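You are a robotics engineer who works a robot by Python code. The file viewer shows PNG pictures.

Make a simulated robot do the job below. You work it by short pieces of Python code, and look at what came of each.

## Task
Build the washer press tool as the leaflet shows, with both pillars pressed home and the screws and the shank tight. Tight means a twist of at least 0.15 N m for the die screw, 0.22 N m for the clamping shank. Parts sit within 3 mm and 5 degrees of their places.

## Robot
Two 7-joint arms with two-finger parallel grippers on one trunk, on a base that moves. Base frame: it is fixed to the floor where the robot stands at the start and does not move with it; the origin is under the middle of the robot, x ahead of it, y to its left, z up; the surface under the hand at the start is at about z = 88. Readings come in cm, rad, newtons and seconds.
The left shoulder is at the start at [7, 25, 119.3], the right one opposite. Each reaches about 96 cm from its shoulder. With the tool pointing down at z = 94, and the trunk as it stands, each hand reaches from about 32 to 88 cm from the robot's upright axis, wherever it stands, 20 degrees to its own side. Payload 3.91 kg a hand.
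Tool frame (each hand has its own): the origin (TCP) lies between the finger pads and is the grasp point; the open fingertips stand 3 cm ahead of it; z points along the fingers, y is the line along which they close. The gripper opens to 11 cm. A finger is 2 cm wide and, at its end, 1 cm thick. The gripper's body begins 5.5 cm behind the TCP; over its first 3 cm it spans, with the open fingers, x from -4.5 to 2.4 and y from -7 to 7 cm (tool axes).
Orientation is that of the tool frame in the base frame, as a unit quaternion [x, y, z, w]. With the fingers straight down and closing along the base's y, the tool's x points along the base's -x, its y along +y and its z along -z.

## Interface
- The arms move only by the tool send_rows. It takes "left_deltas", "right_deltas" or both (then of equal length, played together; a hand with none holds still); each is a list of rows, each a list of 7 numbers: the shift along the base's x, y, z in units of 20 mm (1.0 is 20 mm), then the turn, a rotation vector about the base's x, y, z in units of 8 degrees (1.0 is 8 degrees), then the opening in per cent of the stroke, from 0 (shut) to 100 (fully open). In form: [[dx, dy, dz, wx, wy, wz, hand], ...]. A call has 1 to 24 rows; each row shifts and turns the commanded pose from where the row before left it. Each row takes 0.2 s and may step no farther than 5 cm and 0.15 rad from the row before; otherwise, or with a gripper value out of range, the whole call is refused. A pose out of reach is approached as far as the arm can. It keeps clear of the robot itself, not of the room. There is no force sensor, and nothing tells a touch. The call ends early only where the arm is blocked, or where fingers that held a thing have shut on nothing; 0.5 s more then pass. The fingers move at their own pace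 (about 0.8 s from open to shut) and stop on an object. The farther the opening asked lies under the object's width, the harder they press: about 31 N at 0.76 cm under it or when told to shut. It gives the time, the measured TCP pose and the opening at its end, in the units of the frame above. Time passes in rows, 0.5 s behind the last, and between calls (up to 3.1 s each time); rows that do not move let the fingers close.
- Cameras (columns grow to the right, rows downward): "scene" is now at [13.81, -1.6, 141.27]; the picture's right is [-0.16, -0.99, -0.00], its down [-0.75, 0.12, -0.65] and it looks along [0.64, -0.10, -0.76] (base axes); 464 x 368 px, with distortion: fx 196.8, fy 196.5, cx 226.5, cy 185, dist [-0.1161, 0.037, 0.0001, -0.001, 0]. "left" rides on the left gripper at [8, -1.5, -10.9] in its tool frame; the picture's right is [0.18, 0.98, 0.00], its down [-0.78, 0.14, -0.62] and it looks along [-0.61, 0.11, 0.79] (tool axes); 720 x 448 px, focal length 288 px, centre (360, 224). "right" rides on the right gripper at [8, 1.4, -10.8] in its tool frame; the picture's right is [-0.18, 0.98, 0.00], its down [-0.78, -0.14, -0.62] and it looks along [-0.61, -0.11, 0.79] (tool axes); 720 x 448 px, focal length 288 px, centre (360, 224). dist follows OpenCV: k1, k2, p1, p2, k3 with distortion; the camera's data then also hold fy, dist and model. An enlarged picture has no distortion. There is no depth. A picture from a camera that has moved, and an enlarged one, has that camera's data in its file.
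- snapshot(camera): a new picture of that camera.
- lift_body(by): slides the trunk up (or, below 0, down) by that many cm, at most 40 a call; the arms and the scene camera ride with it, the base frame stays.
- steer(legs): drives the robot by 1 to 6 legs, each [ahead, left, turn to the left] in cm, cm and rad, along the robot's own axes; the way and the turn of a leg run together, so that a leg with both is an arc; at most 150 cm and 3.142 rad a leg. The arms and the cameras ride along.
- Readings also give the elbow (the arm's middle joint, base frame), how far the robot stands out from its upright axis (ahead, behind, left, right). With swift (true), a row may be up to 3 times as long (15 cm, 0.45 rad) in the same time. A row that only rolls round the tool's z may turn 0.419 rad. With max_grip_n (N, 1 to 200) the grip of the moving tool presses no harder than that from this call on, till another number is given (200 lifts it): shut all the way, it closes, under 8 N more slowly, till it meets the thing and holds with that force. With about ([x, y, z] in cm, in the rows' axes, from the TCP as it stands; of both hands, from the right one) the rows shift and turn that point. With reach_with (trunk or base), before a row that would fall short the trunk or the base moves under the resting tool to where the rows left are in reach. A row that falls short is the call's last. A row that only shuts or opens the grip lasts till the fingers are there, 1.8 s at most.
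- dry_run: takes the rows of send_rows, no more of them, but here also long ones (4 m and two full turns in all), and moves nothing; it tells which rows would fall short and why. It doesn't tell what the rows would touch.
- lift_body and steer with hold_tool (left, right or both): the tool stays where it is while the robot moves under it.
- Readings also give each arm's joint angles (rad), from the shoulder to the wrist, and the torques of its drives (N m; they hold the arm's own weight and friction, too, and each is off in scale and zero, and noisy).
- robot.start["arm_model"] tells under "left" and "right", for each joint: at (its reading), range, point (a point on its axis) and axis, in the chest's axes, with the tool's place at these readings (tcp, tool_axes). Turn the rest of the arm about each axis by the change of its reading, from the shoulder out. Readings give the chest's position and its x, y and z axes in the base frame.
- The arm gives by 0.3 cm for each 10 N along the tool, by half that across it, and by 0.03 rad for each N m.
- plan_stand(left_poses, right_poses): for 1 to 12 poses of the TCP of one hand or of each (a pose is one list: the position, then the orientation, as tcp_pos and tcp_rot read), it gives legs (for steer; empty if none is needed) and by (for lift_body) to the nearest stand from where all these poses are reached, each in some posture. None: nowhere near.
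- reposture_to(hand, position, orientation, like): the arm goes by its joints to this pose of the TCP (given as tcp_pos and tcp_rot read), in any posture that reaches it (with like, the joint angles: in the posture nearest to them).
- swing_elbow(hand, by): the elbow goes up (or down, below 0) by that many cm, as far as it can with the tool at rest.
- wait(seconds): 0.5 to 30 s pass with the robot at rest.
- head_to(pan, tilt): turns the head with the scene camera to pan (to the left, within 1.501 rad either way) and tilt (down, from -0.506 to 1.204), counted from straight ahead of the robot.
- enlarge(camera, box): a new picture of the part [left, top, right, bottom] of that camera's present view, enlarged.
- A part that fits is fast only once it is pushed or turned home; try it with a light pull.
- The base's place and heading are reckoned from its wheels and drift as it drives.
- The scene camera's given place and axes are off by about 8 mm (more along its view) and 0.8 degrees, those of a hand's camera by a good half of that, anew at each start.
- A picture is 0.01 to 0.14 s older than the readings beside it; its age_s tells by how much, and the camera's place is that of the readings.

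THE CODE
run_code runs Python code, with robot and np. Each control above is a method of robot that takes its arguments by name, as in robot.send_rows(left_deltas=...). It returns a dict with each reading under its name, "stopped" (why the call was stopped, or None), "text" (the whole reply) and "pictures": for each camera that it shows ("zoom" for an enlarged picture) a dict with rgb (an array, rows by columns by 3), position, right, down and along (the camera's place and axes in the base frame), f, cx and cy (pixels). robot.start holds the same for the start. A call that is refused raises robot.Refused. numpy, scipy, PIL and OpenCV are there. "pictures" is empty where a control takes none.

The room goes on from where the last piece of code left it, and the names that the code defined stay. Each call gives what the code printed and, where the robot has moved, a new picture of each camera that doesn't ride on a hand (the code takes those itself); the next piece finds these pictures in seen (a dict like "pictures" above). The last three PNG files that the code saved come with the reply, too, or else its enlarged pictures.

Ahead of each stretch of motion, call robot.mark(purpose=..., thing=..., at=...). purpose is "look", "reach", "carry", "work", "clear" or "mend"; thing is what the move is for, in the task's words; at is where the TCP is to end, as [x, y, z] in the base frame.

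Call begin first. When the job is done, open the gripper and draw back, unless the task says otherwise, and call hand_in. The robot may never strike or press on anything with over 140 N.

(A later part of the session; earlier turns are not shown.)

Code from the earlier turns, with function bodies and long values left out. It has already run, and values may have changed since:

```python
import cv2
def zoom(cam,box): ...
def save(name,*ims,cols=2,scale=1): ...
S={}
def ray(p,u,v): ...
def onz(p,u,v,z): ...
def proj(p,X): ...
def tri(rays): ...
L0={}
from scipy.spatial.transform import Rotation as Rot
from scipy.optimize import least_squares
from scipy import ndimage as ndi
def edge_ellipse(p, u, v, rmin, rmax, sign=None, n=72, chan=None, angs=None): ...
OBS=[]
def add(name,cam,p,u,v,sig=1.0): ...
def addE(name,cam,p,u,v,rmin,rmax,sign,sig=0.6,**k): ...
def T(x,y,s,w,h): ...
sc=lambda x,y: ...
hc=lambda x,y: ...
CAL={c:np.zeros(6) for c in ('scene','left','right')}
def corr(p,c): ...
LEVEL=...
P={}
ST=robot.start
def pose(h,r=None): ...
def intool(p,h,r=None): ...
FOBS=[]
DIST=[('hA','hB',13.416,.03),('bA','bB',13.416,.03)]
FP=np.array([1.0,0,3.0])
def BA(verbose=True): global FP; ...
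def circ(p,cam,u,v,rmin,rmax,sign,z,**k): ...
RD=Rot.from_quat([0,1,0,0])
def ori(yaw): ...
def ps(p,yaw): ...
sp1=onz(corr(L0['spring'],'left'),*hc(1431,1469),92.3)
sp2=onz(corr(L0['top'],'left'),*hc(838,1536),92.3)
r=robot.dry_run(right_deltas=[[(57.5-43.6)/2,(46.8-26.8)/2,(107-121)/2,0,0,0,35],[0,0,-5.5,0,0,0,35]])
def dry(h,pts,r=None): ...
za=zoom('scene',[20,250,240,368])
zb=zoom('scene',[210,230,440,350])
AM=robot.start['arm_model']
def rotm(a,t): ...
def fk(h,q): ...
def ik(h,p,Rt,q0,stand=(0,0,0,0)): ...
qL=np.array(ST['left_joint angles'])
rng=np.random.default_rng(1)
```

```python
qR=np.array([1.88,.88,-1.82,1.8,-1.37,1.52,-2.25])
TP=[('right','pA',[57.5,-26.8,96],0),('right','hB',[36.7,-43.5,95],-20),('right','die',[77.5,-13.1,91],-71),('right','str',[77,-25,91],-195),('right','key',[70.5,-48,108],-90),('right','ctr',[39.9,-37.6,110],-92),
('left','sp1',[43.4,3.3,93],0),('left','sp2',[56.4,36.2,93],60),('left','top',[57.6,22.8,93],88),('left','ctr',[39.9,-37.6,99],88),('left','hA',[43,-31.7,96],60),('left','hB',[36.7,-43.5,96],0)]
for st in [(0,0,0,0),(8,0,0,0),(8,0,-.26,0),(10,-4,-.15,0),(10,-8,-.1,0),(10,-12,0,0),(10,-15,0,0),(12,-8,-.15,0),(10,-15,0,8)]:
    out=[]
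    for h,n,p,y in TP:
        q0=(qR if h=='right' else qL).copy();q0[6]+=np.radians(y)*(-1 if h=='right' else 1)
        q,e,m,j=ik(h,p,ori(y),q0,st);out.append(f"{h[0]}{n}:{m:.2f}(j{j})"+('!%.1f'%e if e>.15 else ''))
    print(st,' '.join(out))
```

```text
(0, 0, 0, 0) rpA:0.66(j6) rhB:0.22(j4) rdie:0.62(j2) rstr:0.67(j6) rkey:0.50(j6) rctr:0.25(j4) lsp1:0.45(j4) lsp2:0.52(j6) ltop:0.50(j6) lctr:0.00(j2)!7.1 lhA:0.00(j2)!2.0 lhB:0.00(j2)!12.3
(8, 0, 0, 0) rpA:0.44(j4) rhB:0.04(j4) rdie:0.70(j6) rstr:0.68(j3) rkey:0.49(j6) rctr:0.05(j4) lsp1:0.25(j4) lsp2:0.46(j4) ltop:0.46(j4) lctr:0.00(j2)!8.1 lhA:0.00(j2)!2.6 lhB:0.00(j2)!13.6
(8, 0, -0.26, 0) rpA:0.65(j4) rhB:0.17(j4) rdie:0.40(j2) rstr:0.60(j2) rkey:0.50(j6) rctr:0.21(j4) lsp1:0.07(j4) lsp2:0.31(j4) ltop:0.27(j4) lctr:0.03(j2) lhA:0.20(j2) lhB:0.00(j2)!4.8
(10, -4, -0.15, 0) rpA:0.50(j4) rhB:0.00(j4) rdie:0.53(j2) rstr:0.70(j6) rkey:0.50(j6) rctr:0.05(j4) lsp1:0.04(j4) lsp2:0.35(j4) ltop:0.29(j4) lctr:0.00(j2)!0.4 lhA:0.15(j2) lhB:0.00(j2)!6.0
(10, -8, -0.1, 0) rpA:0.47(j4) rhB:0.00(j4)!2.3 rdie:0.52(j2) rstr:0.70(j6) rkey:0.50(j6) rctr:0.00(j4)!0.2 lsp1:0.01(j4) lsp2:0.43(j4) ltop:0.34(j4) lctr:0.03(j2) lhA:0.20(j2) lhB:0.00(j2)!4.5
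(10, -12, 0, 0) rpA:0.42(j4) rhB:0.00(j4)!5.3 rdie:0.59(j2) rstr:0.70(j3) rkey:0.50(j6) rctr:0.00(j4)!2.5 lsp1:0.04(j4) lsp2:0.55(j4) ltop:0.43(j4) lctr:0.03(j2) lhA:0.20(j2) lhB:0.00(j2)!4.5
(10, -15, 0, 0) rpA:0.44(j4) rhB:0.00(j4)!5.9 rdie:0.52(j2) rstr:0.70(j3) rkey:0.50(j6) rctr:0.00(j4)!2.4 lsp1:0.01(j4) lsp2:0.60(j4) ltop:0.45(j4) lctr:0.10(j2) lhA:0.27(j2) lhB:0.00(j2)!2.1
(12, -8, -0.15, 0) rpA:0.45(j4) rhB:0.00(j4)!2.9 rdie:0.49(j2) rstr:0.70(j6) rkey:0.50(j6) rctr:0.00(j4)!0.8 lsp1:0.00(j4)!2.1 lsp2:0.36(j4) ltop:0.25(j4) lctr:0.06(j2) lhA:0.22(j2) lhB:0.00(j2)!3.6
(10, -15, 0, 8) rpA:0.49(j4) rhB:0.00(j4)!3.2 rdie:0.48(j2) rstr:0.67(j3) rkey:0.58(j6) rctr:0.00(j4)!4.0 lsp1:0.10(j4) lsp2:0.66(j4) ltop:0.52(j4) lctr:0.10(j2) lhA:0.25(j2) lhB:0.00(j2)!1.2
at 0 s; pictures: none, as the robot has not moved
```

```python
def show(r,h=None):
    global ST
    ST=r
    for k in ([h] if h else ['left','right']):
        t,Rr=pose(k,r);e=(Rr*RD.inv())
        yaw=np.degrees(np.arctan2(*e.apply([1,0,0])[1::-1]));z=Rr.apply([0,0,1])
        print(k,'t',r['t'],'pos',t,'yaw %.2f'%yaw,'ztilt',np.degrees(z[:2]).round(2),'gap',r[k+'_finger_gap'],'stop',r['stopped'])
        print('   q',r[k+'_joint angles'],'tau',r[k+'_joint torques'])
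robot.mark(purpose='reach',thing='thin pillar',at=[57.47,-26.76,95.7])
r=robot.reposture_to(hand='right',position=[57.47,-26.76,110.0],orientation=[float(v) for v in ori(-2).as_quat()],like=[1.88,.88,-1.82,1.8,-1.37,1.52,-2.22])
print(r['text']);show(r,'right')
def zat(cam,X,w=None):
    # enlarged picture centred on world point X
    if cam=='scene':
        p=robot.snapshot(camera='scene')['pictures']['scene'];c=corr(p,cam);w=w or 77;hh=w*368/464
        d=np.array(X)-c['position'];x=(d@c['right'])/(d@c['along']);y=(d@c['down'])/(d@c['along']);r2=x*x+y*y;k=1-.1161*r2+.037*r2*r2
        u,v=226.5+196.8*x*k,185+196.5*y*k;W,H=464,368
    else:
        p=robot.snapshot(camera=cam)['pictures'][cam];u,v=proj(corr(p,cam),X);w=w or 120;hh=w*448/720;W,H=720,448
    u=np.clip(u,w/2,W-w/2);v=np.clip(v,hh/2,H-hh/2)
    return zoom(cam,[int(round(a)) for a in (u-w/2,v-hh/2,u+w/2,v+hh/2)])
def snap(c): return robot.snapshot(camera=c)['pictures'][c]
def mark_pts(p,cam,pts,col=(0,255,0)):
    im=p['rgb'].copy();c=corr(p,cam)
    for X in pts:
        u,v=proj(c,X)
        if abs(u)<3000 and abs(v)<3000: cv2.drawMarker(im,(int(round(u)),int(round(v))),col,cv2.MARKER_CROSS,9,1)
    return im
a=snap('right');z1=zat('right',P['pA']);z2=zat('right',P['pB']);z3=zat('right',P['uS'])
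save('a.png',*[mark_pts(z,'right',P.values()) for z in (a,z1,z2,z3)],scale=1.3)
```

```text
t: 5.5
left_tcp_pos: [49.68, -6.18, 118.07]
left_tcp_rot: [0.0, 1.0, 0.001, -0.001]
left_finger_gap: 11.01
left_joint angles: [1.731, 0.155, -1.283, 1.646, -1.386, 1.868, -1.6]
left_joint torques: [22.72, 3.37, 9.55, 0.05, 0.2, 0.13, 0.12]
left_elbow: [46.35, 29.44, 126.2]
right_tcp_pos: [57.55, -26.64, 110.02]
right_tcp_rot: [0.016, 1.0, 0.002, 0.001]
right_finger_gap: 11.0
right_joint angles: [1.895, 0.881, -1.738, 1.803, -1.354, 1.602, -2.201]
right_joint torques: [20.84, -4.91, 8.05, -2.44, 0.03, -0.04, 0.17]
right_elbow: [32.66, -54.49, 127.62]
trunk travel left (down, up): [-62.8, 31.2]
robot x, y, heading: [-0.3, 0.28, -0.006]
stands out: [62.9, 29.0, 35.9, 62.5]
chest position: [0.41, -0.13, 119.24]
chest axes: [[1.0, 0.0, -0.0042], [0.0, 1.0, 0.0012], [0.0042, -0.0012, 1.0]]
head pan, tilt: [-0.159, 0.859]
right t 5.5 pos [ 57.55 -26.64 110.02] yaw -1.83 ztilt [0.12 0.23] gap 11.0 stop None
   q [1.895, 0.881, -1.738, 1.803, -1.354, 1.602, -2.201] tau [20.84, -4.91, 8.05, -2.44, 0.03, -0.04, 0.17]
at 6 s; pictures: scene, a.png
```

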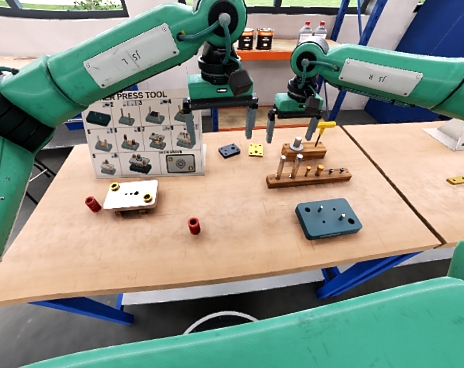

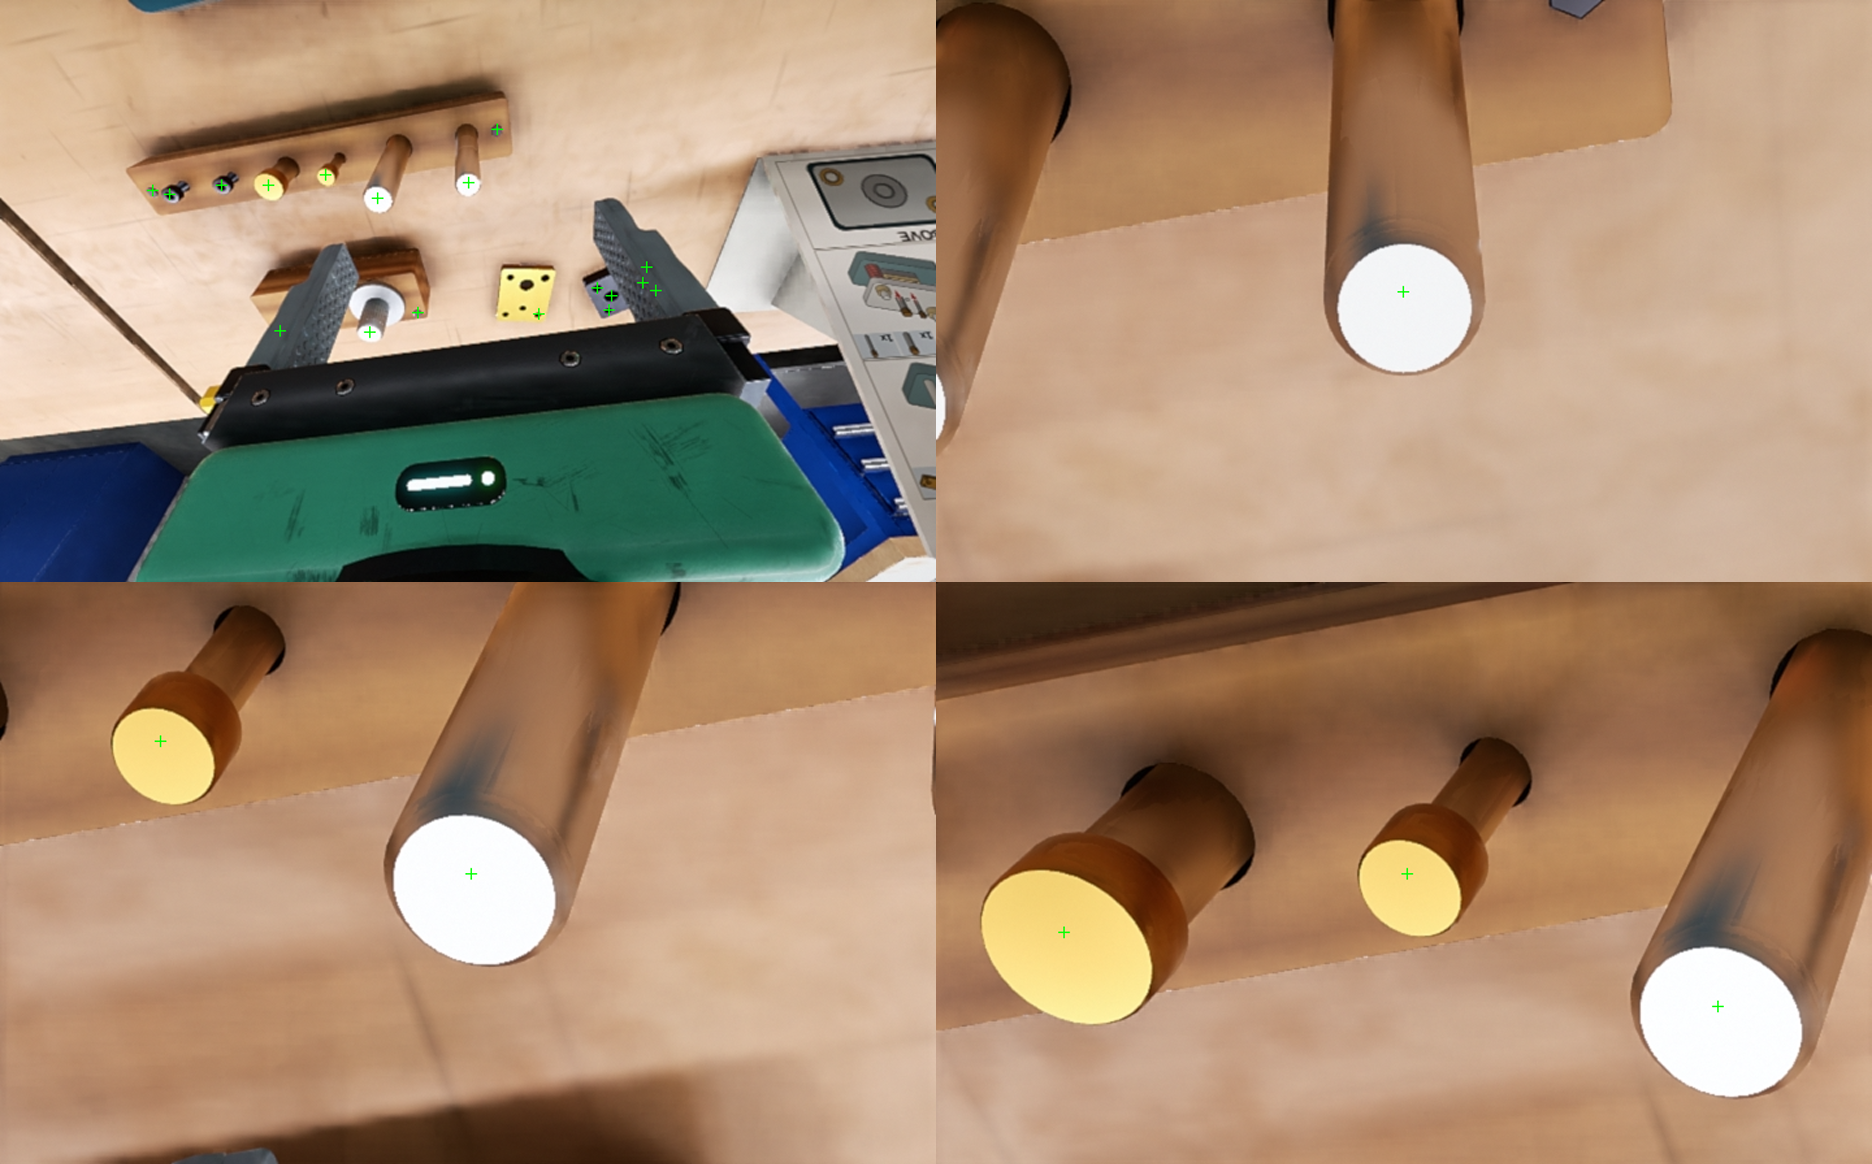

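```python
FEAT={'hA':(1.67,1),'hB':(1.97,1),'sF':(.86,1),'sN':(.86,1),'dwA':(.57,-1),'dwB':(.77,-1),'uB':(2.0,-1),'uS':(1.2,-1),'pA':(1.31,-1),'pB':(1.61,-1),'sc1':(.72,1),'sc2':(.72,1),
'd1':(.83,1),'d2':(.87,1),'d3':(.87,1),'d4':(1.03,1),'ds':(.86,1),'db':(1.66,1),'y1':(.87,1),'y2':(.83,1),'y3':(1.03,1),'y4':(.87,1),'ys':(.86,1),'yb':(1.66,1),'sh':(1.85,-1),'b1L':(.65,-1),'b1R':(.65,-1),'b2L':(.65,1),'b2R':(.65,1),
'bB':(2.0,1),'bA':(1.7,1),'tb':(1.62,1),'tm':(.98,1),'ts':(.82,1)}
def rectify(c,X,half,res,yaw=0):
    g=np.arange(-half,half+1e-9,res);A,B=np.meshgrid(g,g,indexing='ij')
    W=np.stack([-A,-B,0*A],-1).reshape(-1,3)   # up = +x, left = +y
    W=Rot.from_euler('z',yaw,degrees=True).apply(W)+X
    uv=proj(c,W).reshape(len(g),len(g),2).astype(np.float32)
    return cv2.remap(c['rgb'],uv[...,0],uv[...,1],cv2.INTER_CUBIC)
def findcirc(c,X,dia,sign,search=.4,angs=None,chan=None,band=.14):
    X=np.array(X,float);g=c['rgb'].astype(float);g=g.mean(2) if chan is None else g@np.array(chan,float)
    g=ndi.gaussian_filter(g,.8)
    an=np.linspace(0,2*np.pi,72,endpoint=False) if angs is None else np.radians(angs);E=np.stack([np.cos(an),np.sin(an),0*an],1)
    def samp(W):
        uv=proj(c,W.reshape(-1,3));return ndi.map_coordinates(g,[uv[:,1],uv[:,0]],order=1,mode='nearest').reshape(W.shape[:-1])
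    if search>0:
        s=np.arange(-search,search+1e-6,.025);O=np.stack(np.meshgrid(s,s,[0]),-1).reshape(-1,1,3)+X
        d=samp(O+E*(dia/2+.05))-samp(O+E*(dia/2-.05));d=np.abs(d) if sign==0 else d*sign
        X=O[np.argmax((np.sign(d)*np.sqrt(np.abs(d))).mean(1)),0]
    rs=np.arange(max(.05,dia/2-band),dia/2+band,.004)
    d=np.gradient(ndi.gaussian_filter1d(samp(X+E[:,None]*rs[None,:,None]),2,axis=1),axis=1);d=np.abs(d) if sign==0 else d*sign
    W=(X+E*rs[d.argmax(1)][:,None])[:,:2]
    s=least_squares(lambda x:np.linalg.norm(W-x[:2],axis=1)-x[2],[X[0],X[1],dia/2],loss='cauchy',f_scale=.012)
    return np.r_[s.x[:2],X[2]],2*s.x[2],float((np.abs(s.fun)<.025).mean())
def observe(cam,names,addobs=True,search=.4,pics=None,minq=.7):
    out={};ims=[]
    for n in names:
        p=zat(cam,P[n]);c=corr(p,cam);u,v=proj(c,P[n])
        if not(10<u<p['rgb'].shape[1]-10 and 10<v<p['rgb'].shape[0]-10): print(n,'outside');continue
        X,d,q=findcirc(c,P[n],*FEAT[n],search=search)
        ok=q>minq and abs(d-FEAT[n][0])<.12
        print(n,cam,X,'d',(X-P[n])[:2],'dia %.3f q %.2f'%(d,q),'' if ok else 'REJ')
        im=rectify(c,X,1.5,.0125);cv2.circle(im,(120,120),int(d/2/.0125),(0,255,0) if ok else (255,0,0),1);cv2.putText(im,n,(3,15),0,.5,(0,255,0));ims.append(im)
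        if ok:
            out[n]=X
            if addobs:add(n,cam,p,*proj(c,X),.6)
    if ims:save('o_%s.png'%cam,*ims,cols=6)
    return out
for n,xy in [('y2',(1664,278)),('y3',(1527,396)),('y4',(1669,403)),('ys',(1597,297)),('yb',(1598,376))]:
    c=corr(S['plates'],'scene');X,d,q=findcirc(c,onz(c,*sc(*xy),P['y1'][2]),*FEAT[n],search=.1);print(n,X,d,q);P[n]=X;add(n,'scene',S['plates'],*proj(c,X),.6)
LEVEL.append(['y1','y2','y3','y4','ys','yb'])
observe('right',['pA','pB','uS','uB','sc1','sc2','sh','y1','y2','y3','y4','ys','yb','d4','db','d3','b2L'],search=.6)
BA()
```

```text
y2 [ 78.796 -26.692  88.357] 0.8105176015573997 0.9583333333333334
y3 [ 74.522 -21.693  88.357] 1.0204492437144261 0.9583333333333334
y4 [ 73.587 -25.392  88.357] 0.8761283140541042 0.9166666666666666
ys [ 78.3   -24.613  88.357] 0.8445025802571271 0.9305555555555556
yb [ 75.019 -23.786  88.357] 1.6572097107961976 0.9305555555555556
pA right [ 57.641 -26.786 100.231] d [ 0.171 -0.023] dia 1.309 q 1.00 
pB right [ 57.403 -32.285 100.231] d [ 0.183 -0.032] dia 1.609 q 1.00 
uS right [ 57.153 -37.298  94.549] d [ 0.186 -0.05 ] dia 1.210 q 1.00 
uB right [ 56.957 -41.802  94.552] d [ 0.202 -0.063] dia 2.011 q 1.00 
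sc1 right [ 56.734 -46.825  92.423] d [ 0.192 -0.089] dia 0.735 q 0.81 
sc2 right [ 56.539 -51.338  92.423] d [ 0.196 -0.105] dia 0.730 q 0.78 
sh right [ 70.996 -38.989  96.633] d [ 0.085 -0.116] dia 1.818 q 0.42 REJ
y1 right [ 79.876 -23.009  88.357] d [ 0.187 -0.012] dia 0.875 q 1.00 
y2 right [ 78.953 -26.712  88.357] d [ 0.157 -0.02 ] dia 0.826 q 1.00 
y3 right [ 74.641 -21.679  88.357] d [0.119 0.014] dia 1.029 q 1.00 
y4 right [ 73.715 -25.387  88.357] d [0.129 0.005] dia 0.881 q 1.00 
ys right [ 78.449 -24.614  88.357] d [ 0.149 -0.001] dia 0.855 q 1.00 
yb right [ 75.143 -23.779  88.357] d [0.124 0.007] dia 1.667 q 1.00 
d4 right [ 76.819 -16.278  88.977] d [0.164 0.001] dia 1.029 q 1.00 
db right [ 78.282 -14.706  88.976] d [ 0.169 -0.004] dia 1.655 q 1.00 
d3 right [ 80.399 -15.027  88.976] d [ 0.166 -0.008] dia 0.878 q 1.00 
b2L right [ 72.889 -35.124  92.223] d [-0.189  0.253] dia 0.479 q 0.64 REJ
cost 19.074560770725324 272 2.3433666542605276 FP [0.96  0.004 3.001]
scene [ 0.012 -0.051  0.733] [0.394 0.065 0.143] [0.098 0.146 0.125] [0.185 0.096 0.086]
left [-0.199 -0.327 -0.196] [-0.237 -0.149 -0.22 ] [0.033 0.061 0.117] [0.185 0.101 0.08 ]
right [-0.13   0.036 -0.902] [-0.463  0.328  0.27 ] [0.028 0.066 0.12 ] [0.194 0.081 0.077]
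finger res [ 0.439  0.188  0.216  0.161 -0.18   0.822 -0.145 -2.078 -0.11  -0.759 -0.308  0.138  0.163 -0.419  0.118  0.88   0.316 -0.071 -0.108 -0.487 -0.15
 -0.199  0.427 -0.235]
scene [ 13.81  -1.6  141.27] [-0.002  0.004  0.003] [-0.008 -0.009  0.002]
right [ 35.6  -45.35 131.79] [-0.007  0.026  0.   ] [-0.041 -0.009 -0.012]
left [ 41.77  -7.57 128.97] [0.005 0.012 0.023] [-0.023  0.002 -0.019]
right [ 49.53 -25.12 120.68] [-0.007 -0.044 -0.025] [0.034 0.003 0.038]
hA [ 43.249 -31.71   90.514] [0.1   0.046 0.133]
hB [ 36.851 -43.497  90.524] [0.099 0.05  0.134]
sF [ 41.87  -40.365  90.52 ] [0.1   0.048 0.134]
sN [ 38.247 -34.846  90.521] [0.099 0.048 0.134]
dwA [ 42.041 -34.968  93.047] [0.094 0.044 0.133]
dwB [ 38.066 -40.234  93.052] [0.093 0.047 0.134]
d1 [78.654 -9.899 89.042] [0.156 0.057 0.175]
d2 [ 75.059 -11.162  89.043] [0.144 0.053 0.175]
d3 [ 80.438 -15.022  89.041] [0.162 0.056 0.175]
d4 [ 76.84  -16.279  89.045] [0.149 0.053 0.173]
ds [ 77.187 -11.478  89.042] [0.151 0.055 0.175]
db [ 78.309 -14.704  89.042] [0.154 0.054 0.174]
y1 [ 79.9   -23.009  88.428] [0.164 0.059 0.177]
pA [ 57.594 -26.772 100.257] [0.085 0.031 0.131]
pB [ 57.349 -32.26  100.261] [0.086 0.037 0.133]
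b1L [ 57.698 -24.378  90.631] [0.105 0.039 0.143]
b2L [ 73.264 -35.394  92.306] [0.12  0.05  0.165]
uS [ 57.123 -37.267  94.573] [0.096 0.041 0.136]
uB [ 56.919 -41.763  94.577] [0.096 0.044 0.136]
sc1 [ 56.708 -46.767  92.452] [0.102 0.05  0.14 ]
sc2 [ 56.506 -51.269  92.455] [0.104 0.056 0.141]
b1R [ 56.389 -54.175  90.617] [0.115 0.066 0.145]
sh [ 71.077 -38.891  96.71 ] [0.107 0.048 0.155]
b2R [ 72.599 -50.599  92.302] [0.131 0.065 0.166]
bA [60.995 28.689 93.052] [0.119 0.086 0.148]
bB [54.48  16.961 93.055] [0.109 0.076 0.149]
ts [57.802 24.515 91.685] [0.119 0.089 0.149]
tm [57.727 22.814 91.685] [0.118 0.085 0.149]
tb [57.646 21.113 91.686] [0.117 0.082 0.149]
y2 [ 78.971 -26.709  88.426] [0.164 0.062 0.177]
y3 [ 74.649 -21.678  88.43 ] [0.146 0.053 0.176]
y4 [ 73.718 -25.383  88.429] [0.143 0.055 0.176]
ys [ 78.466 -24.613  88.428] [0.161 0.059 0.177]
yb [ 75.151 -23.777  88.429] [0.148 0.055 0.177]
at 6 s; pictures: o_right.png
```

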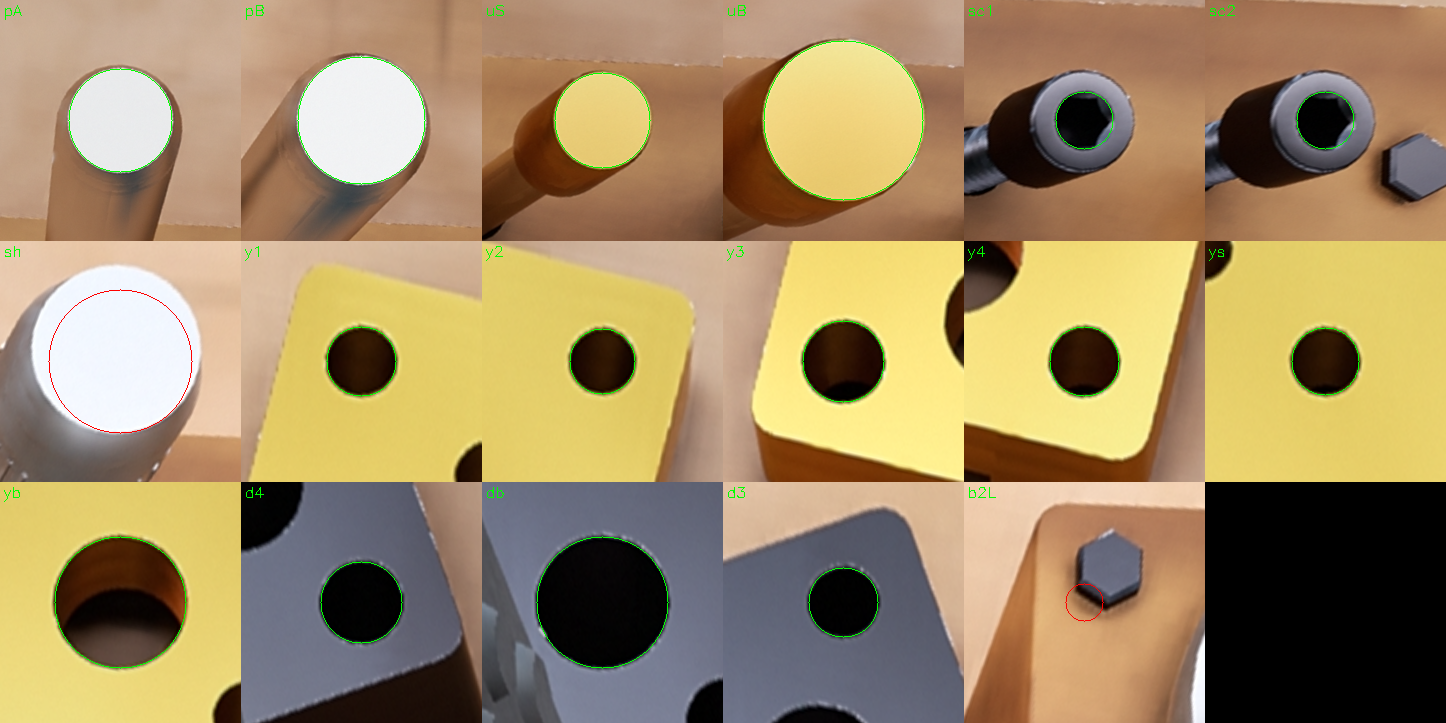

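```python
FEAT['sh']=(2.1,-1)
CMD={'right':[np.array([57.47,-26.76,110.0]),-2.0,100.0,np.zeros(3)],'left':[pose('left')[0],0.0,100.0,np.zeros(3)]}
def pct(g): return float(np.clip(g/11*100,0,100))
def plan(h,wps,yaw=None,gap=None,v=3.5,n=None,tilt=None,yspan=(0,1),gspan=0.0,rnd=4.0,wmax=7.5):
    p0,y0,g0,t0=CMD[h];pts=[p0]+[np.array(w,float) for w in wps]
    path=[pts[0]]
    for i in range(1,len(pts)-1):
        a,b,c=pts[i-1:i+2];la,lc=np.linalg.norm(b-a),np.linalg.norm(c-b)
        rr=rnd[i-1] if hasattr(rnd,'__len__') else rnd
        A=b+(a-b)*min(rr/la,.5 if i>1 else .95);C=b+(c-b)*min(rr/lc,.5 if i<len(pts)-2 else .95)
        path+=[(1-s)**2*A+2*s*(1-s)*b+s*s*C for s in np.linspace(0,1,12)]
    path=np.array(path+[pts[-1]]);L=np.r_[0,np.cumsum(np.linalg.norm(np.diff(path,axis=0),axis=1))]
    y1=y0 if yaw is None else yaw;g1=g0 if gap is None else pct(gap);t1=t0 if tilt is None else np.array(tilt,float)
    if n is None: n=int(max(2,np.ceil(L[-1]/v/.75),np.ceil(abs(y1-y0)/wmax/.75/(yspan[1]-yspan[0]))))
    u=(np.arange(n)+.5)/n;w=np.minimum(1,np.minimum(u,1-u)/.25);s=np.r_[0,np.cumsum(w)/w.sum()]
    out=[]
    for k in range(1,n+1):
        p=np.array([np.interp(s[k]*L[-1],L,path[:,j]) for j in range(3)]) if L[-1]>1e-9 else p0
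        f=np.clip((s[k]-yspan[0])/(yspan[1]-yspan[0]),0,1)
        out.append([p,y0+(y1-y0)*f,g1 if s[k]>=gspan else g0,t0+(t1-t0)*f])
    return out
def Rof(c): return Rot.from_rotvec(np.radians(c[3]))*ori(c[1])
def torows(h,seq):
    rows=[];c=CMD[h]
    for d in seq:
        rows.append([float(x) for x in np.r_[(d[0]-c[0])/2,np.degrees((Rof(d)*Rof(c).inv()).as_rotvec())/8,d[2]]]);c=d
    return rows
LOG=[]
def run(h,seq,quiet=False,**kw):
    for i in range(0,len(seq),24):
        part=seq[i:i+24];r=robot.send_rows(**{h+'_deltas':torows(h,part)},**kw);CMD[h]=list(part[-1])
        LOG.append((h,CMD[h],{k:v for k,v in r.items() if k!='pictures'}))
        extra=[l for l in r['text'].split('\n') if l.split(':')[0] not in robot.start]
        if r['stopped'] or extra:
            print('!!',r['stopped'],extra)
            if r['stopped']: show(r,h);raise RuntimeError('stopped')
    global ST;ST=r
    if not quiet: show(r,h);print('   cmd',CMD[h][0],CMD[h][1],'err',pose(h)[0]-CMD[h][0])
    return r
def go(h,*wps,quiet=False,kw={},**k): return run(h,plan(h,wps,**k),quiet,**kw)
def grip(h,gap,**kw):
    c=CMD[h];return run(h,[[c[0],c[1],pct(gap),c[3]]],**kw)
def check(h,seq):
    idx=np.unique(np.linspace(0,len(seq)-1,min(24,len(seq))).round().astype(int))
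    return robot.dry_run(**{h+'_deltas':torows(h,[seq[i] for i in idx])})['text']
go('right',[57.58,-26.78,104.2],gap=3.2,n=6)
o=observe('right',['pA','pB','uS','uB','sc1','sc2','y3','y4','yb'])
a=snap('right');t,Rr=pose('right');zf=zat('right',t+Rr.apply([0,0,3]))
def fingerpts(h):
    t,Rr=pose(h);g=ST[h+'_finger_gap'];return [t+Rr.apply([sx*FP[0],sy*g/2,3]) for sx in(1,-1) for sy in(1,-1)]
save('a.png',a,mark_pts(zf,'right',fingerpts('right')),scale=1.3)
```

```text
!! None ["right joints allow a turn about the tool's z of: [5.236, -0.698]"]
right t 7.0 pos [ 57.64 -26.75 104.31] yaw -1.83 ztilt [-0.22  0.35] gap 3.23 stop None
   q [1.803, 0.888, -1.765, 1.824, -1.431, 1.52, -2.194] tau [21.24, -4.06, 8.29, -1.84, -0.1, -0.02, 0.15]
   cmd [ 57.58 -26.78 104.2 ] -2.0 err [0.06 0.03 0.11]
pA right [ 57.73  -26.78  100.257] d [ 0.136 -0.007] dia 1.309 q 1.00 
pB right [ 57.49  -32.28  100.261] d [ 0.142 -0.019] dia 1.608 q 1.00 
uS right [ 57.259 -37.286  94.573] d [ 0.136 -0.019] dia 1.212 q 1.00 
uB right [ 57.062 -41.785  94.577] d [ 0.143 -0.022] dia 2.011 q 1.00 
sc1 right [ 56.847 -46.799  92.452] d [ 0.139 -0.032] dia 0.732 q 0.81 
sc2 right [ 56.65  -51.303  92.455] d [ 0.143 -0.034] dia 0.732 q 0.76 
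y3 right [ 74.55  -22.038  88.43 ] d [-0.099 -0.36 ] dia 1.012 q 0.31 REJ
y4 right [ 73.871 -25.359  88.429] d [0.153 0.024] dia 0.879 q 0.57 REJ
yb right [ 75.254 -23.294  88.429] d [0.103 0.483] dia 1.580 q 0.47 REJ
at 7 s; pictures: scene, o_right.png, a.png
```

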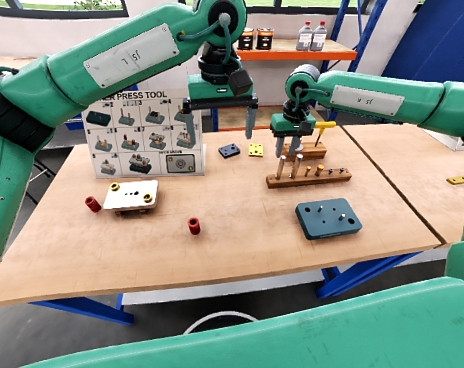

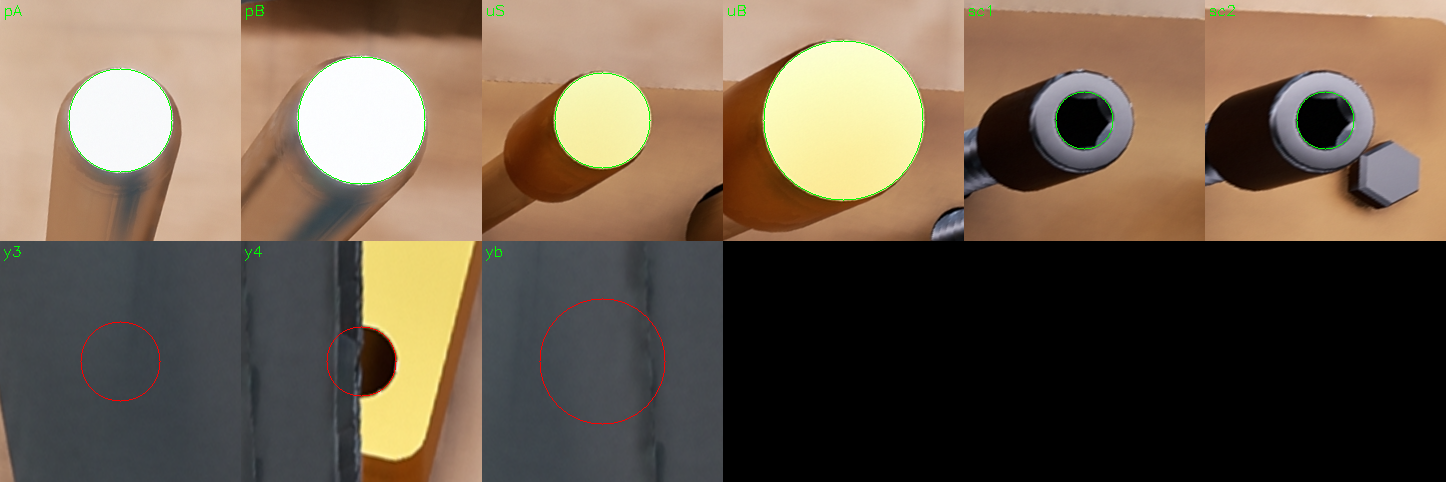

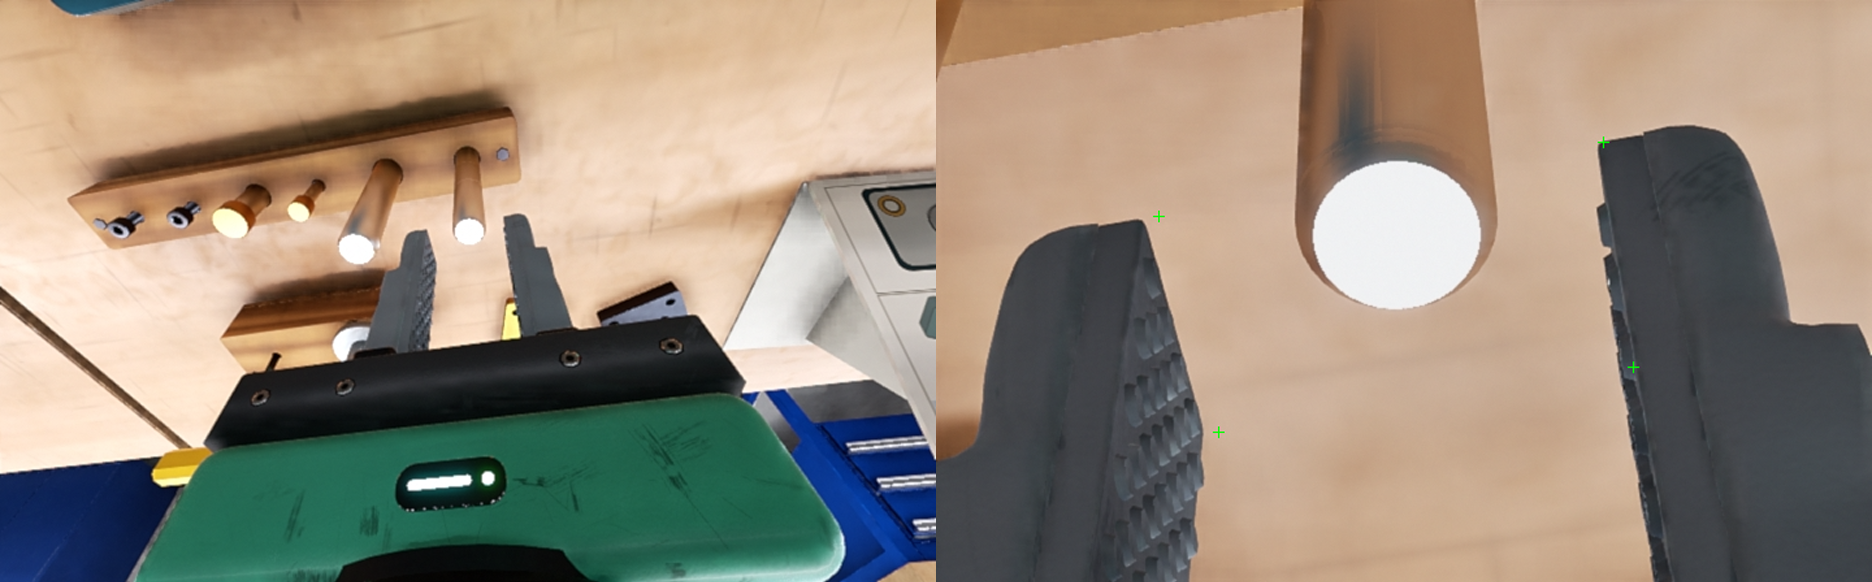

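```python
import inspect
VS=[.06,.06,.06,.0015,.0015,.0015]
def BA(verbose=True):
    global FP
    from scipy.sparse import lil_matrix
    names=[n for n in dict.fromkeys(o[0] for o in OBS) if sum(o[0]==n for o in OBS)>1]
    X0=np.array([tri([ray(corr(o[2],o[1]),o[3],o[4]) for o in OBS if o[0]==n])[0] for n in names])
    cams=list(CAL); ix={n:i for i,n in enumerate(names)}
    key=lambda o:(o[1],)+tuple(np.round(o[2]['position'],2))
    views=list(dict.fromkeys(key(o) for o in OBS)); iv={k:i for i,k in enumerate(views)};nv=len(views)
    ob=[o for o in OBS if o[0] in ix]
    oi=np.array([ix[o[0]] for o in ob]);ov=np.array([iv[key(o)] for o in ob]);vp={iv[key(o)]:o for o in OBS}
    uv=np.array([[(o[3]-o[2]['cx'])/o[2]['f'],(o[4]-o[2]['cy'])/o[2]['f']] for o in ob]);w=np.array([o[2]['f']/o[5] for o in ob])
    n0=21+6*nv
    z6=np.zeros(6)
    def pk(L):
        L=[corr(p,z6) for p in L];return np.array([p['position'] for p in L]),np.array([np.stack([p['right'],p['down'],p['along']],1) for p in L])
    vpos,vM=pk([vp[i][2] for i in range(nv)]);vc=np.array([cams.index(vp[i][1]) for i in range(nv)])
    fpos,fM=pk([o[1] for o in FOBS]);fc=np.array([cams.index(o[0]) for o in FOBS]);fs=np.array([o[2:5] for o in FOBS])
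    fuv=np.array([[(o[5]-o[1]['cx'])/o[1]['f'],(o[6]-o[1]['cy'])/o[1]['f']] for o in FOBS]);fw=np.array([o[1]['f']/o[7] for o in FOBS])
    def ap(pos,M,c): return pos+np.einsum('nij,nj->ni',M,c[:,:3]),M@Rot.from_rotvec(c[:,3:]).as_matrix()
    def f(x):
        C=x[:18].reshape(3,6);fp=x[18:21];V=x[21:n0].reshape(-1,6);X=x[n0:].reshape(-1,3)
        pos,M=ap(vpos,vM,C[vc]+V);d=np.einsum('nji,nj->ni',M[ov],X[oi]-pos[ov])
        r=[((d[:,:2]/d[:,2:]-uv)*w[:,None]).ravel()]
        pos,M=ap(fpos,fM,C[fc]);d=np.einsum('nji,nj->ni',M,np.c_[fs[:,0]*fp[0],fs[:,1]*(fs[:,2]/2+fp[1]),fs[:,0]*0+fp[2]]-pos)
        r+=[((d[:,:2]/d[:,2:]-fuv)*fw[:,None]).ravel(),(fp-[1,0,3])/[.1,.05,.05],(V/VS).ravel(),(C/np.outer([1,.55,.55],[.45,.45,.8,.008,.008,.008])).ravel()]
        for g in LEVEL:
            z=np.array([X[ix[n],2] for n in g if n in ix])
            if len(z):r.append((z-z.mean())/.02)
        r.append([(np.linalg.norm(X[ix[a]]-X[ix[b]])-dd)/s for a,b,dd,s in DIST])
        return np.concatenate(r)
    s=least_squares(f,np.r_[np.concatenate([CAL[c] for c in cams]),FP,np.zeros(6*nv),X0.ravel()],loss='soft_l1',f_scale=1.5,x_scale='jac',max_nfev=60)
    for i,c in enumerate(cams): CAL[c]=s.x[6*i:6*i+6]
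    FP=s.x[18:21]
    sd=np.sqrt(np.diag(np.linalg.inv(s.jac.T@s.jac)))
    for n in names: P[n]=s.x[n0:].reshape(-1,3)[ix[n]]
    print('cost',s.cost,len(s.fun),np.abs(s.fun).max(),'FP',FP)
    for i,c in enumerate(cams): print(c,CAL[c][:3],np.degrees(CAL[c][3:]),sd[6*i:6*i+3],np.degrees(sd[6*i+3:6*i+6]))
    if verbose:
        print('finger res',s.fun[2*len(ob):2*len(ob)+2*len(FOBS)].round(1))
        for k,v in zip(views,s.x[21:n0].reshape(-1,6)):print(k[0],np.array(k[1:]),v[:3],np.degrees(v[3:]))
        for n in names:
            if verbose is True or n in verbose: print(n,P[n],sd[n0+3*ix[n]:n0+3+3*ix[n]])
q=intool(zf,'right');print(q)
FOBS+=[('right',q,1,-1,3.23,*hc(1144,219),3),('right',q,-1,-1,3.23,*hc(1203,436),3),('right',q,1,1,3.23,*hc(1598,142),3)]
BA(['pA','pB','hA','hB'])
```

```text
{'position': array([  7.959,   1.361, -10.66 ]), 'right': array([-0.177,  0.984,  0.   ]), 'down': array([-0.776, -0.14 , -0.615]), 'along': array([-0.605, -0.109,  0.788]), 'f': 1723.5, 'cx': 348.1, 'cy': 454.0, 'age_s': 0.047}
cost 26.759337368543665 296 2.341293648930823 FP [0.97  0.052 3.003]
scene [-0.009 -0.08   0.639] [0.38  0.089 0.128] [0.112 0.144 0.136] [0.172 0.114 0.106]
left [-0.185 -0.299 -0.339] [-0.193 -0.195 -0.213] [0.039 0.057 0.109] [0.166 0.12  0.083]
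right [-0.096  0.052 -1.03 ] [-0.432  0.267  0.236] [0.032 0.059 0.115] [0.168 0.096 0.081]
finger res [-0.5  0.4 -0.6  0.6 -0.7  1.2 -0.6 -1.5 -0.1 -0.7 -0.2  0.3  0.1 -0.5  0.1  0.9 -0.1  0.2  0.1 -0.3  0.1  0.   0.3 -0.   1.9 -0.5  2.2 -0.7  2.1
 -0.1]
scene [ 13.81  -1.6  141.27] [-0.006 -0.     0.002] [ 0.01  -0.003 -0.003]
right [ 35.6  -45.35 131.79] [-0.008  0.074 -0.005] [-0.053  0.011 -0.007]
left [ 41.77  -7.57 128.97] [0.029 0.032 0.074] [-0.042  0.006 -0.041]
right [ 49.53 -25.12 120.68] [-0.021 -0.019 -0.017] [0.009 0.027 0.047]
right [ 49.77 -25.2  115.01] [-0.029 -0.074 -0.029] [ 0.025 -0.013  0.01 ]
hA [ 43.204 -31.705  90.642] [0.085 0.052 0.131]
hB [ 36.806 -43.491  90.652] [0.086 0.058 0.132]
pA [ 57.551 -26.761 100.375] [0.077 0.039 0.125]
pB [ 57.309 -32.249 100.381] [0.078 0.045 0.126]
at 7 s; pictures: none, as the robot has not moved
```

```python
print([o[1]['position'] for o in FOBS if o[0]=='right'][::4], intool(z1,'right',r)['position'], [o[1]['position'] for o in FOBS if o[0]=='left'][0])
print(snap('left')['position'],snap('scene')['position'],snap('right')['position'])
MOUNT={'right':np.array([7.99,1.4,-10.75]),'left':np.array([7.95,-1.42,-10.85])}
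MR={}
for h in MOUNT:
    s=1 if h=='right' else -1
    a=np.arctan2(.177,.984);e=np.arctan2(.615,.7885)
    al=np.array([-np.sin(e)*np.cos(a),-s*np.sin(e)*np.sin(a),np.cos(e)]);rt=np.array([-s*np.sin(a),np.cos(a),0]);MR[h]=np.stack([rt,np.cross(al,rt),al],1)
    for o in FOBS:
        if o[0]==h: o[1]['position']=MOUNT[h].copy();o[1]['right'],o[1]['down'],o[1]['along']=MR[h].T.copy()
def toolcam(p,h):
    q=dict(p);q['position']=MOUNT[h].copy();q['right'],q['down'],q['along']=MR[h].T.copy();return corr(q,h)
def campose(p,h):
    M=np.stack([p['right'],p['down'],p['along']],1);Rr=Rot.from_matrix(M@MR[h].T);return np.array(p['position'])-Rr.apply(MOUNT[h]),Rr
print(MR['right'].T)
BA(['pA','pB','hA','hB'])
z=zat('right',P['pA']);X,d,q=findcirc(corr(z,'right'),P['pA'],*FEAT['pA']);t,Rr=campose(z,'right');print(X,d,t,Rr.inv().apply(X-t))
```

```text
[array([  8.062,   1.482, -10.811]), array([  7.959,   1.361, -10.66 ])] [  8.044   1.306 -10.67 ] [  7.942  -1.358 -10.897]
[ 41.77  -7.58 128.99] [ 13.94  -1.53 141.22] [ 49.77 -25.2  115.01]
[[-0.177  0.984  0.   ]
 [-0.776 -0.14  -0.615]
 [-0.605 -0.109  0.789]]
cost 20.783605984382017 296 2.5738381827842125 FP [0.971 0.055 3.005]
scene [-0.052 -0.117  0.568] [0.342 0.101 0.163] [0.111 0.141 0.121] [0.168 0.111 0.106]
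left [-0.152 -0.224 -0.371] [-0.171 -0.202 -0.195] [0.038 0.055 0.083] [0.16  0.117 0.082]
right [-0.075  0.06  -1.132] [-0.368  0.283  0.276] [0.031 0.057 0.089] [0.163 0.094 0.079]
finger res [ 0.1 -0.1 -0.2  0.3  0.2  1.   0.2 -1.5 -0.  -0.6 -0.2  0.6 -0.  -0.8  0.   0.8 -0.3  0.2  0.2 -0.2  0.2  0.1  0.5  0.1  0.2 -0.   0.5 -0.8 -0.8
  0.6]
scene [ 13.81  -1.6  141.27] [-0.009 -0.007 -0.004] [ 0.021  0.001 -0.002]
right [ 35.6  -45.35 131.79] [-0.006  0.079  0.013] [-0.069  0.003 -0.009]
left [ 41.77  -7.57 128.97] [0.034 0.004 0.039] [-0.022  0.005 -0.014]
right [ 49.53 -25.12 120.68] [-0.02  -0.005 -0.009] [0.007 0.016 0.039]
right [ 49.77 -25.2  115.01] [-0.026 -0.067 -0.027] [ 0.019 -0.022  0.002]
hA [ 43.144 -31.652  90.723] [0.076 0.051 0.114]
hB [ 36.74  -43.434  90.732] [0.078 0.057 0.115]
pA [ 57.498 -26.722 100.449] [0.065 0.039 0.106]
pB [ 57.253 -32.211 100.453] [0.066 0.044 0.108]
[ 57.59  -26.709 100.449] 1.3072351099455513 [ 57.668 -26.794 104.219] [0.065 0.061 3.771]
at 7 s; pictures: 141_zoom.png
```

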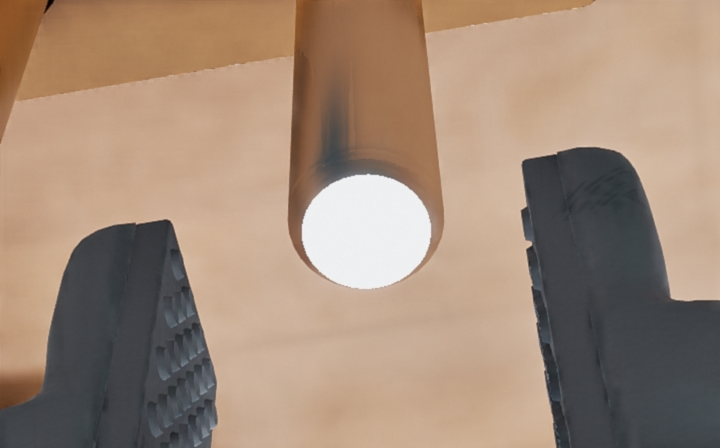

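```python
def run(h,seq,quiet=False,**kw):
    global ST
    for i in range(0,len(seq),24):
        part=seq[i:i+24];r=robot.send_rows(**{h+'_deltas':torows(h,part)},**kw);CMD[h]=list(part[-1])
        LOG.append((h,CMD[h],{k:v for k,v in r.items() if k!='pictures'}));ST=r
        extra=[l for l in r['text'].split('\n') if l.split(':')[0] not in robot.start and 'joints allow' not in l]
        if r['stopped'] or extra:
            print('!!',r['stopped'],extra)
            if r['stopped']: show(r,h);raise RuntimeError('stopped')
    if not quiet:
        show(r,h);t,_=campose(snap(h),h);print('   cmd',CMD[h][0],round(CMD[h][1],2),'err',pose(h)[0]-CMD[h][0],'camerr',t-CMD[h][0])
    return r
go('right',[57.52,-26.73,96.0],v=2.2)
grip('right',0)
t,Rr=pose('right');a=snap('right');z=zat('right',t+[0,0,-4.5],160);zs=zat('scene',t+[0,0,-2])
save('a.png',a,z,zs,scale=1.3)
```

```text
right t 8.4 pos [ 57.53 -26.84  95.96] yaw -1.83 ztilt [-0.22  0.35] gap 3.23 stop None
   q [1.684, 0.885, -1.829, 1.829, -1.541, 1.384, -2.178] tau [21.08, -2.6, 8.01, -0.77, -0.11, -0.09, 0.16]
   cmd [ 57.52 -26.73  96.  ] -2.0 err [ 0.01 -0.11 -0.04] camerr [-0.054  0.121  0.103]
right t 9.0 pos [ 57.43 -26.62  95.98] yaw -1.83 ztilt [-0.23 -0.11] gap 1.55 stop None
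   q [1.688, 0.88, -1.831, 1.827, -1.543, 1.393, -2.175] tau [20.98, -3.01, 8.11, -0.92, -0.05, -0.13, 0.08]
   cmd [ 57.52 -26.73  96.  ] -2.0 err [-0.09  0.11 -0.02] camerr [-0.018  0.051  0.125]
at 9 s; pictures: scene, a.png
```

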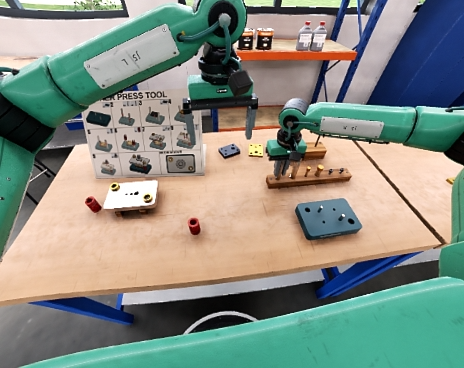

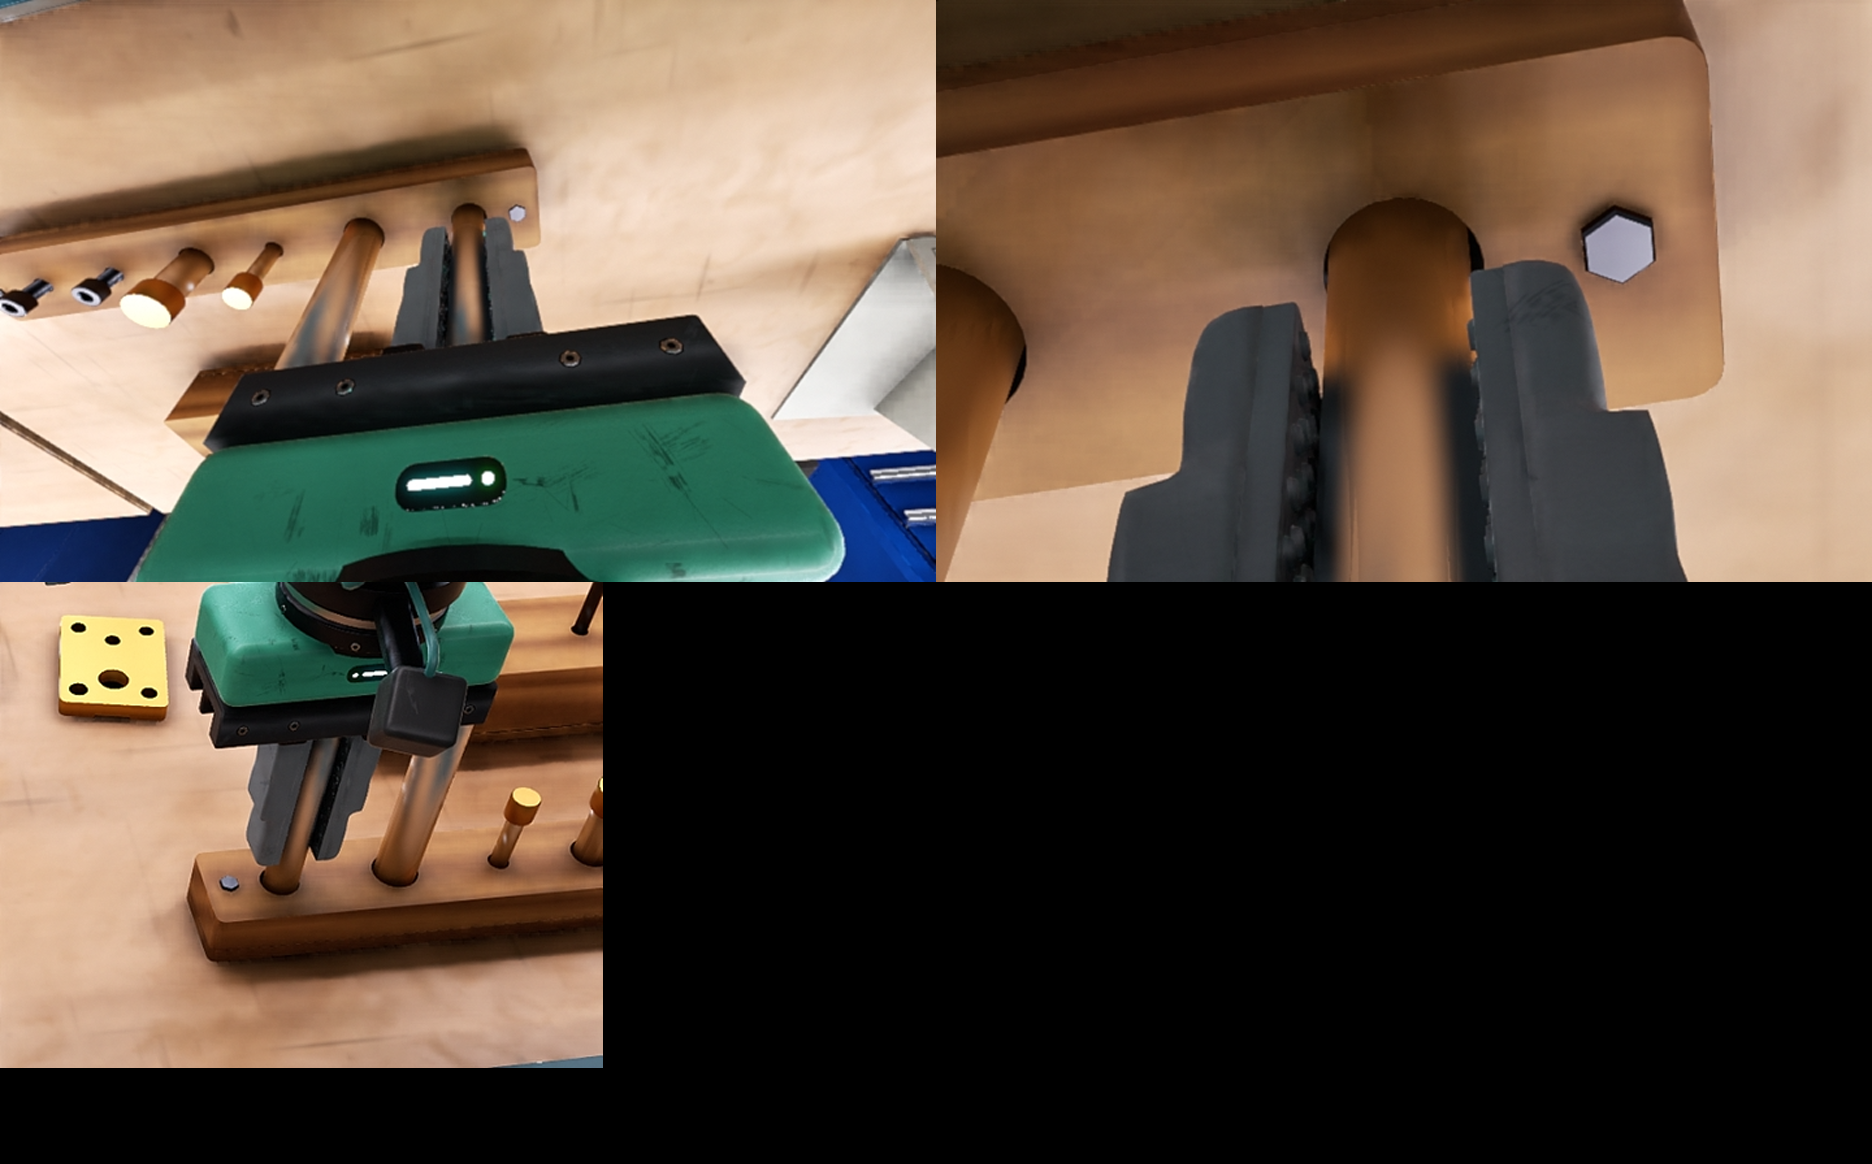

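```python
o=observe('right',['uS','uB','sc1'])
robot.mark(purpose='carry',thing='thin pillar',at=[43.15,-31.65,96.0])
go('right',[57.52,-26.73,102.5],[43.15,-31.65,102.5],[43.15,-31.65,99.8],rnd=[2.8,2.5],v=2.8)
o=observe('right',['hA','hB','sF','sN','dwA','dwB'])
z=zat('right',P['hA']+[0,0,1]);zs=zat('scene',P['hA']+[0,0,1],50)
save('a.png',z,zs,scale=1.5)
```

```text
uS right [ 57.229 -37.26   94.77 ] d [ 0.216 -0.043] dia 1.219 q 1.00 
uB right [ 57.033 -41.803  94.774] d [ 0.224 -0.092] dia 2.024 q 1.00 
sc1 right [ 56.802 -46.836  92.656] d [ 0.214 -0.122] dia 0.737 q 0.78 
right t 11.7 pos [ 43.04 -31.65  99.79] yaw -1.72 ztilt [-0.11  0.  ] gap 1.55 stop None
   q [1.799, 1.225, -1.838, 2.269, -1.546, 1.485, -2.077] tau [14.17, -4.62, 7.26, -1.38, -0.04, -0.15, 0.04]
   cmd [ 43.15 -31.65  99.8 ] -2.0 err [-0.11  0.   -0.01] camerr [-0.046 -0.005  0.073]
hA right [ 43.259 -31.692  90.723] d [ 0.115 -0.04 ] dia 1.706 q 0.68 REJ
hB right [ 36.827 -43.478  90.732] d [ 0.087 -0.044] dia 1.975 q 0.88 
sF right [ 41.856 -40.357  90.728] d [ 0.096 -0.052] dia 0.908 q 0.82 
sN right [ 38.23 -34.83  90.73] d [ 0.09  -0.046] dia 0.859 q 0.89 
dwA right [ 42.025 -34.947  93.253] d [ 0.088 -0.04 ] dia 0.573 q 1.00 
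dwB right [ 38.045 -40.217  93.258] d [ 0.086 -0.046] dia 0.768 q 1.00
at 12 s; pictures: scene, o_right.png
```

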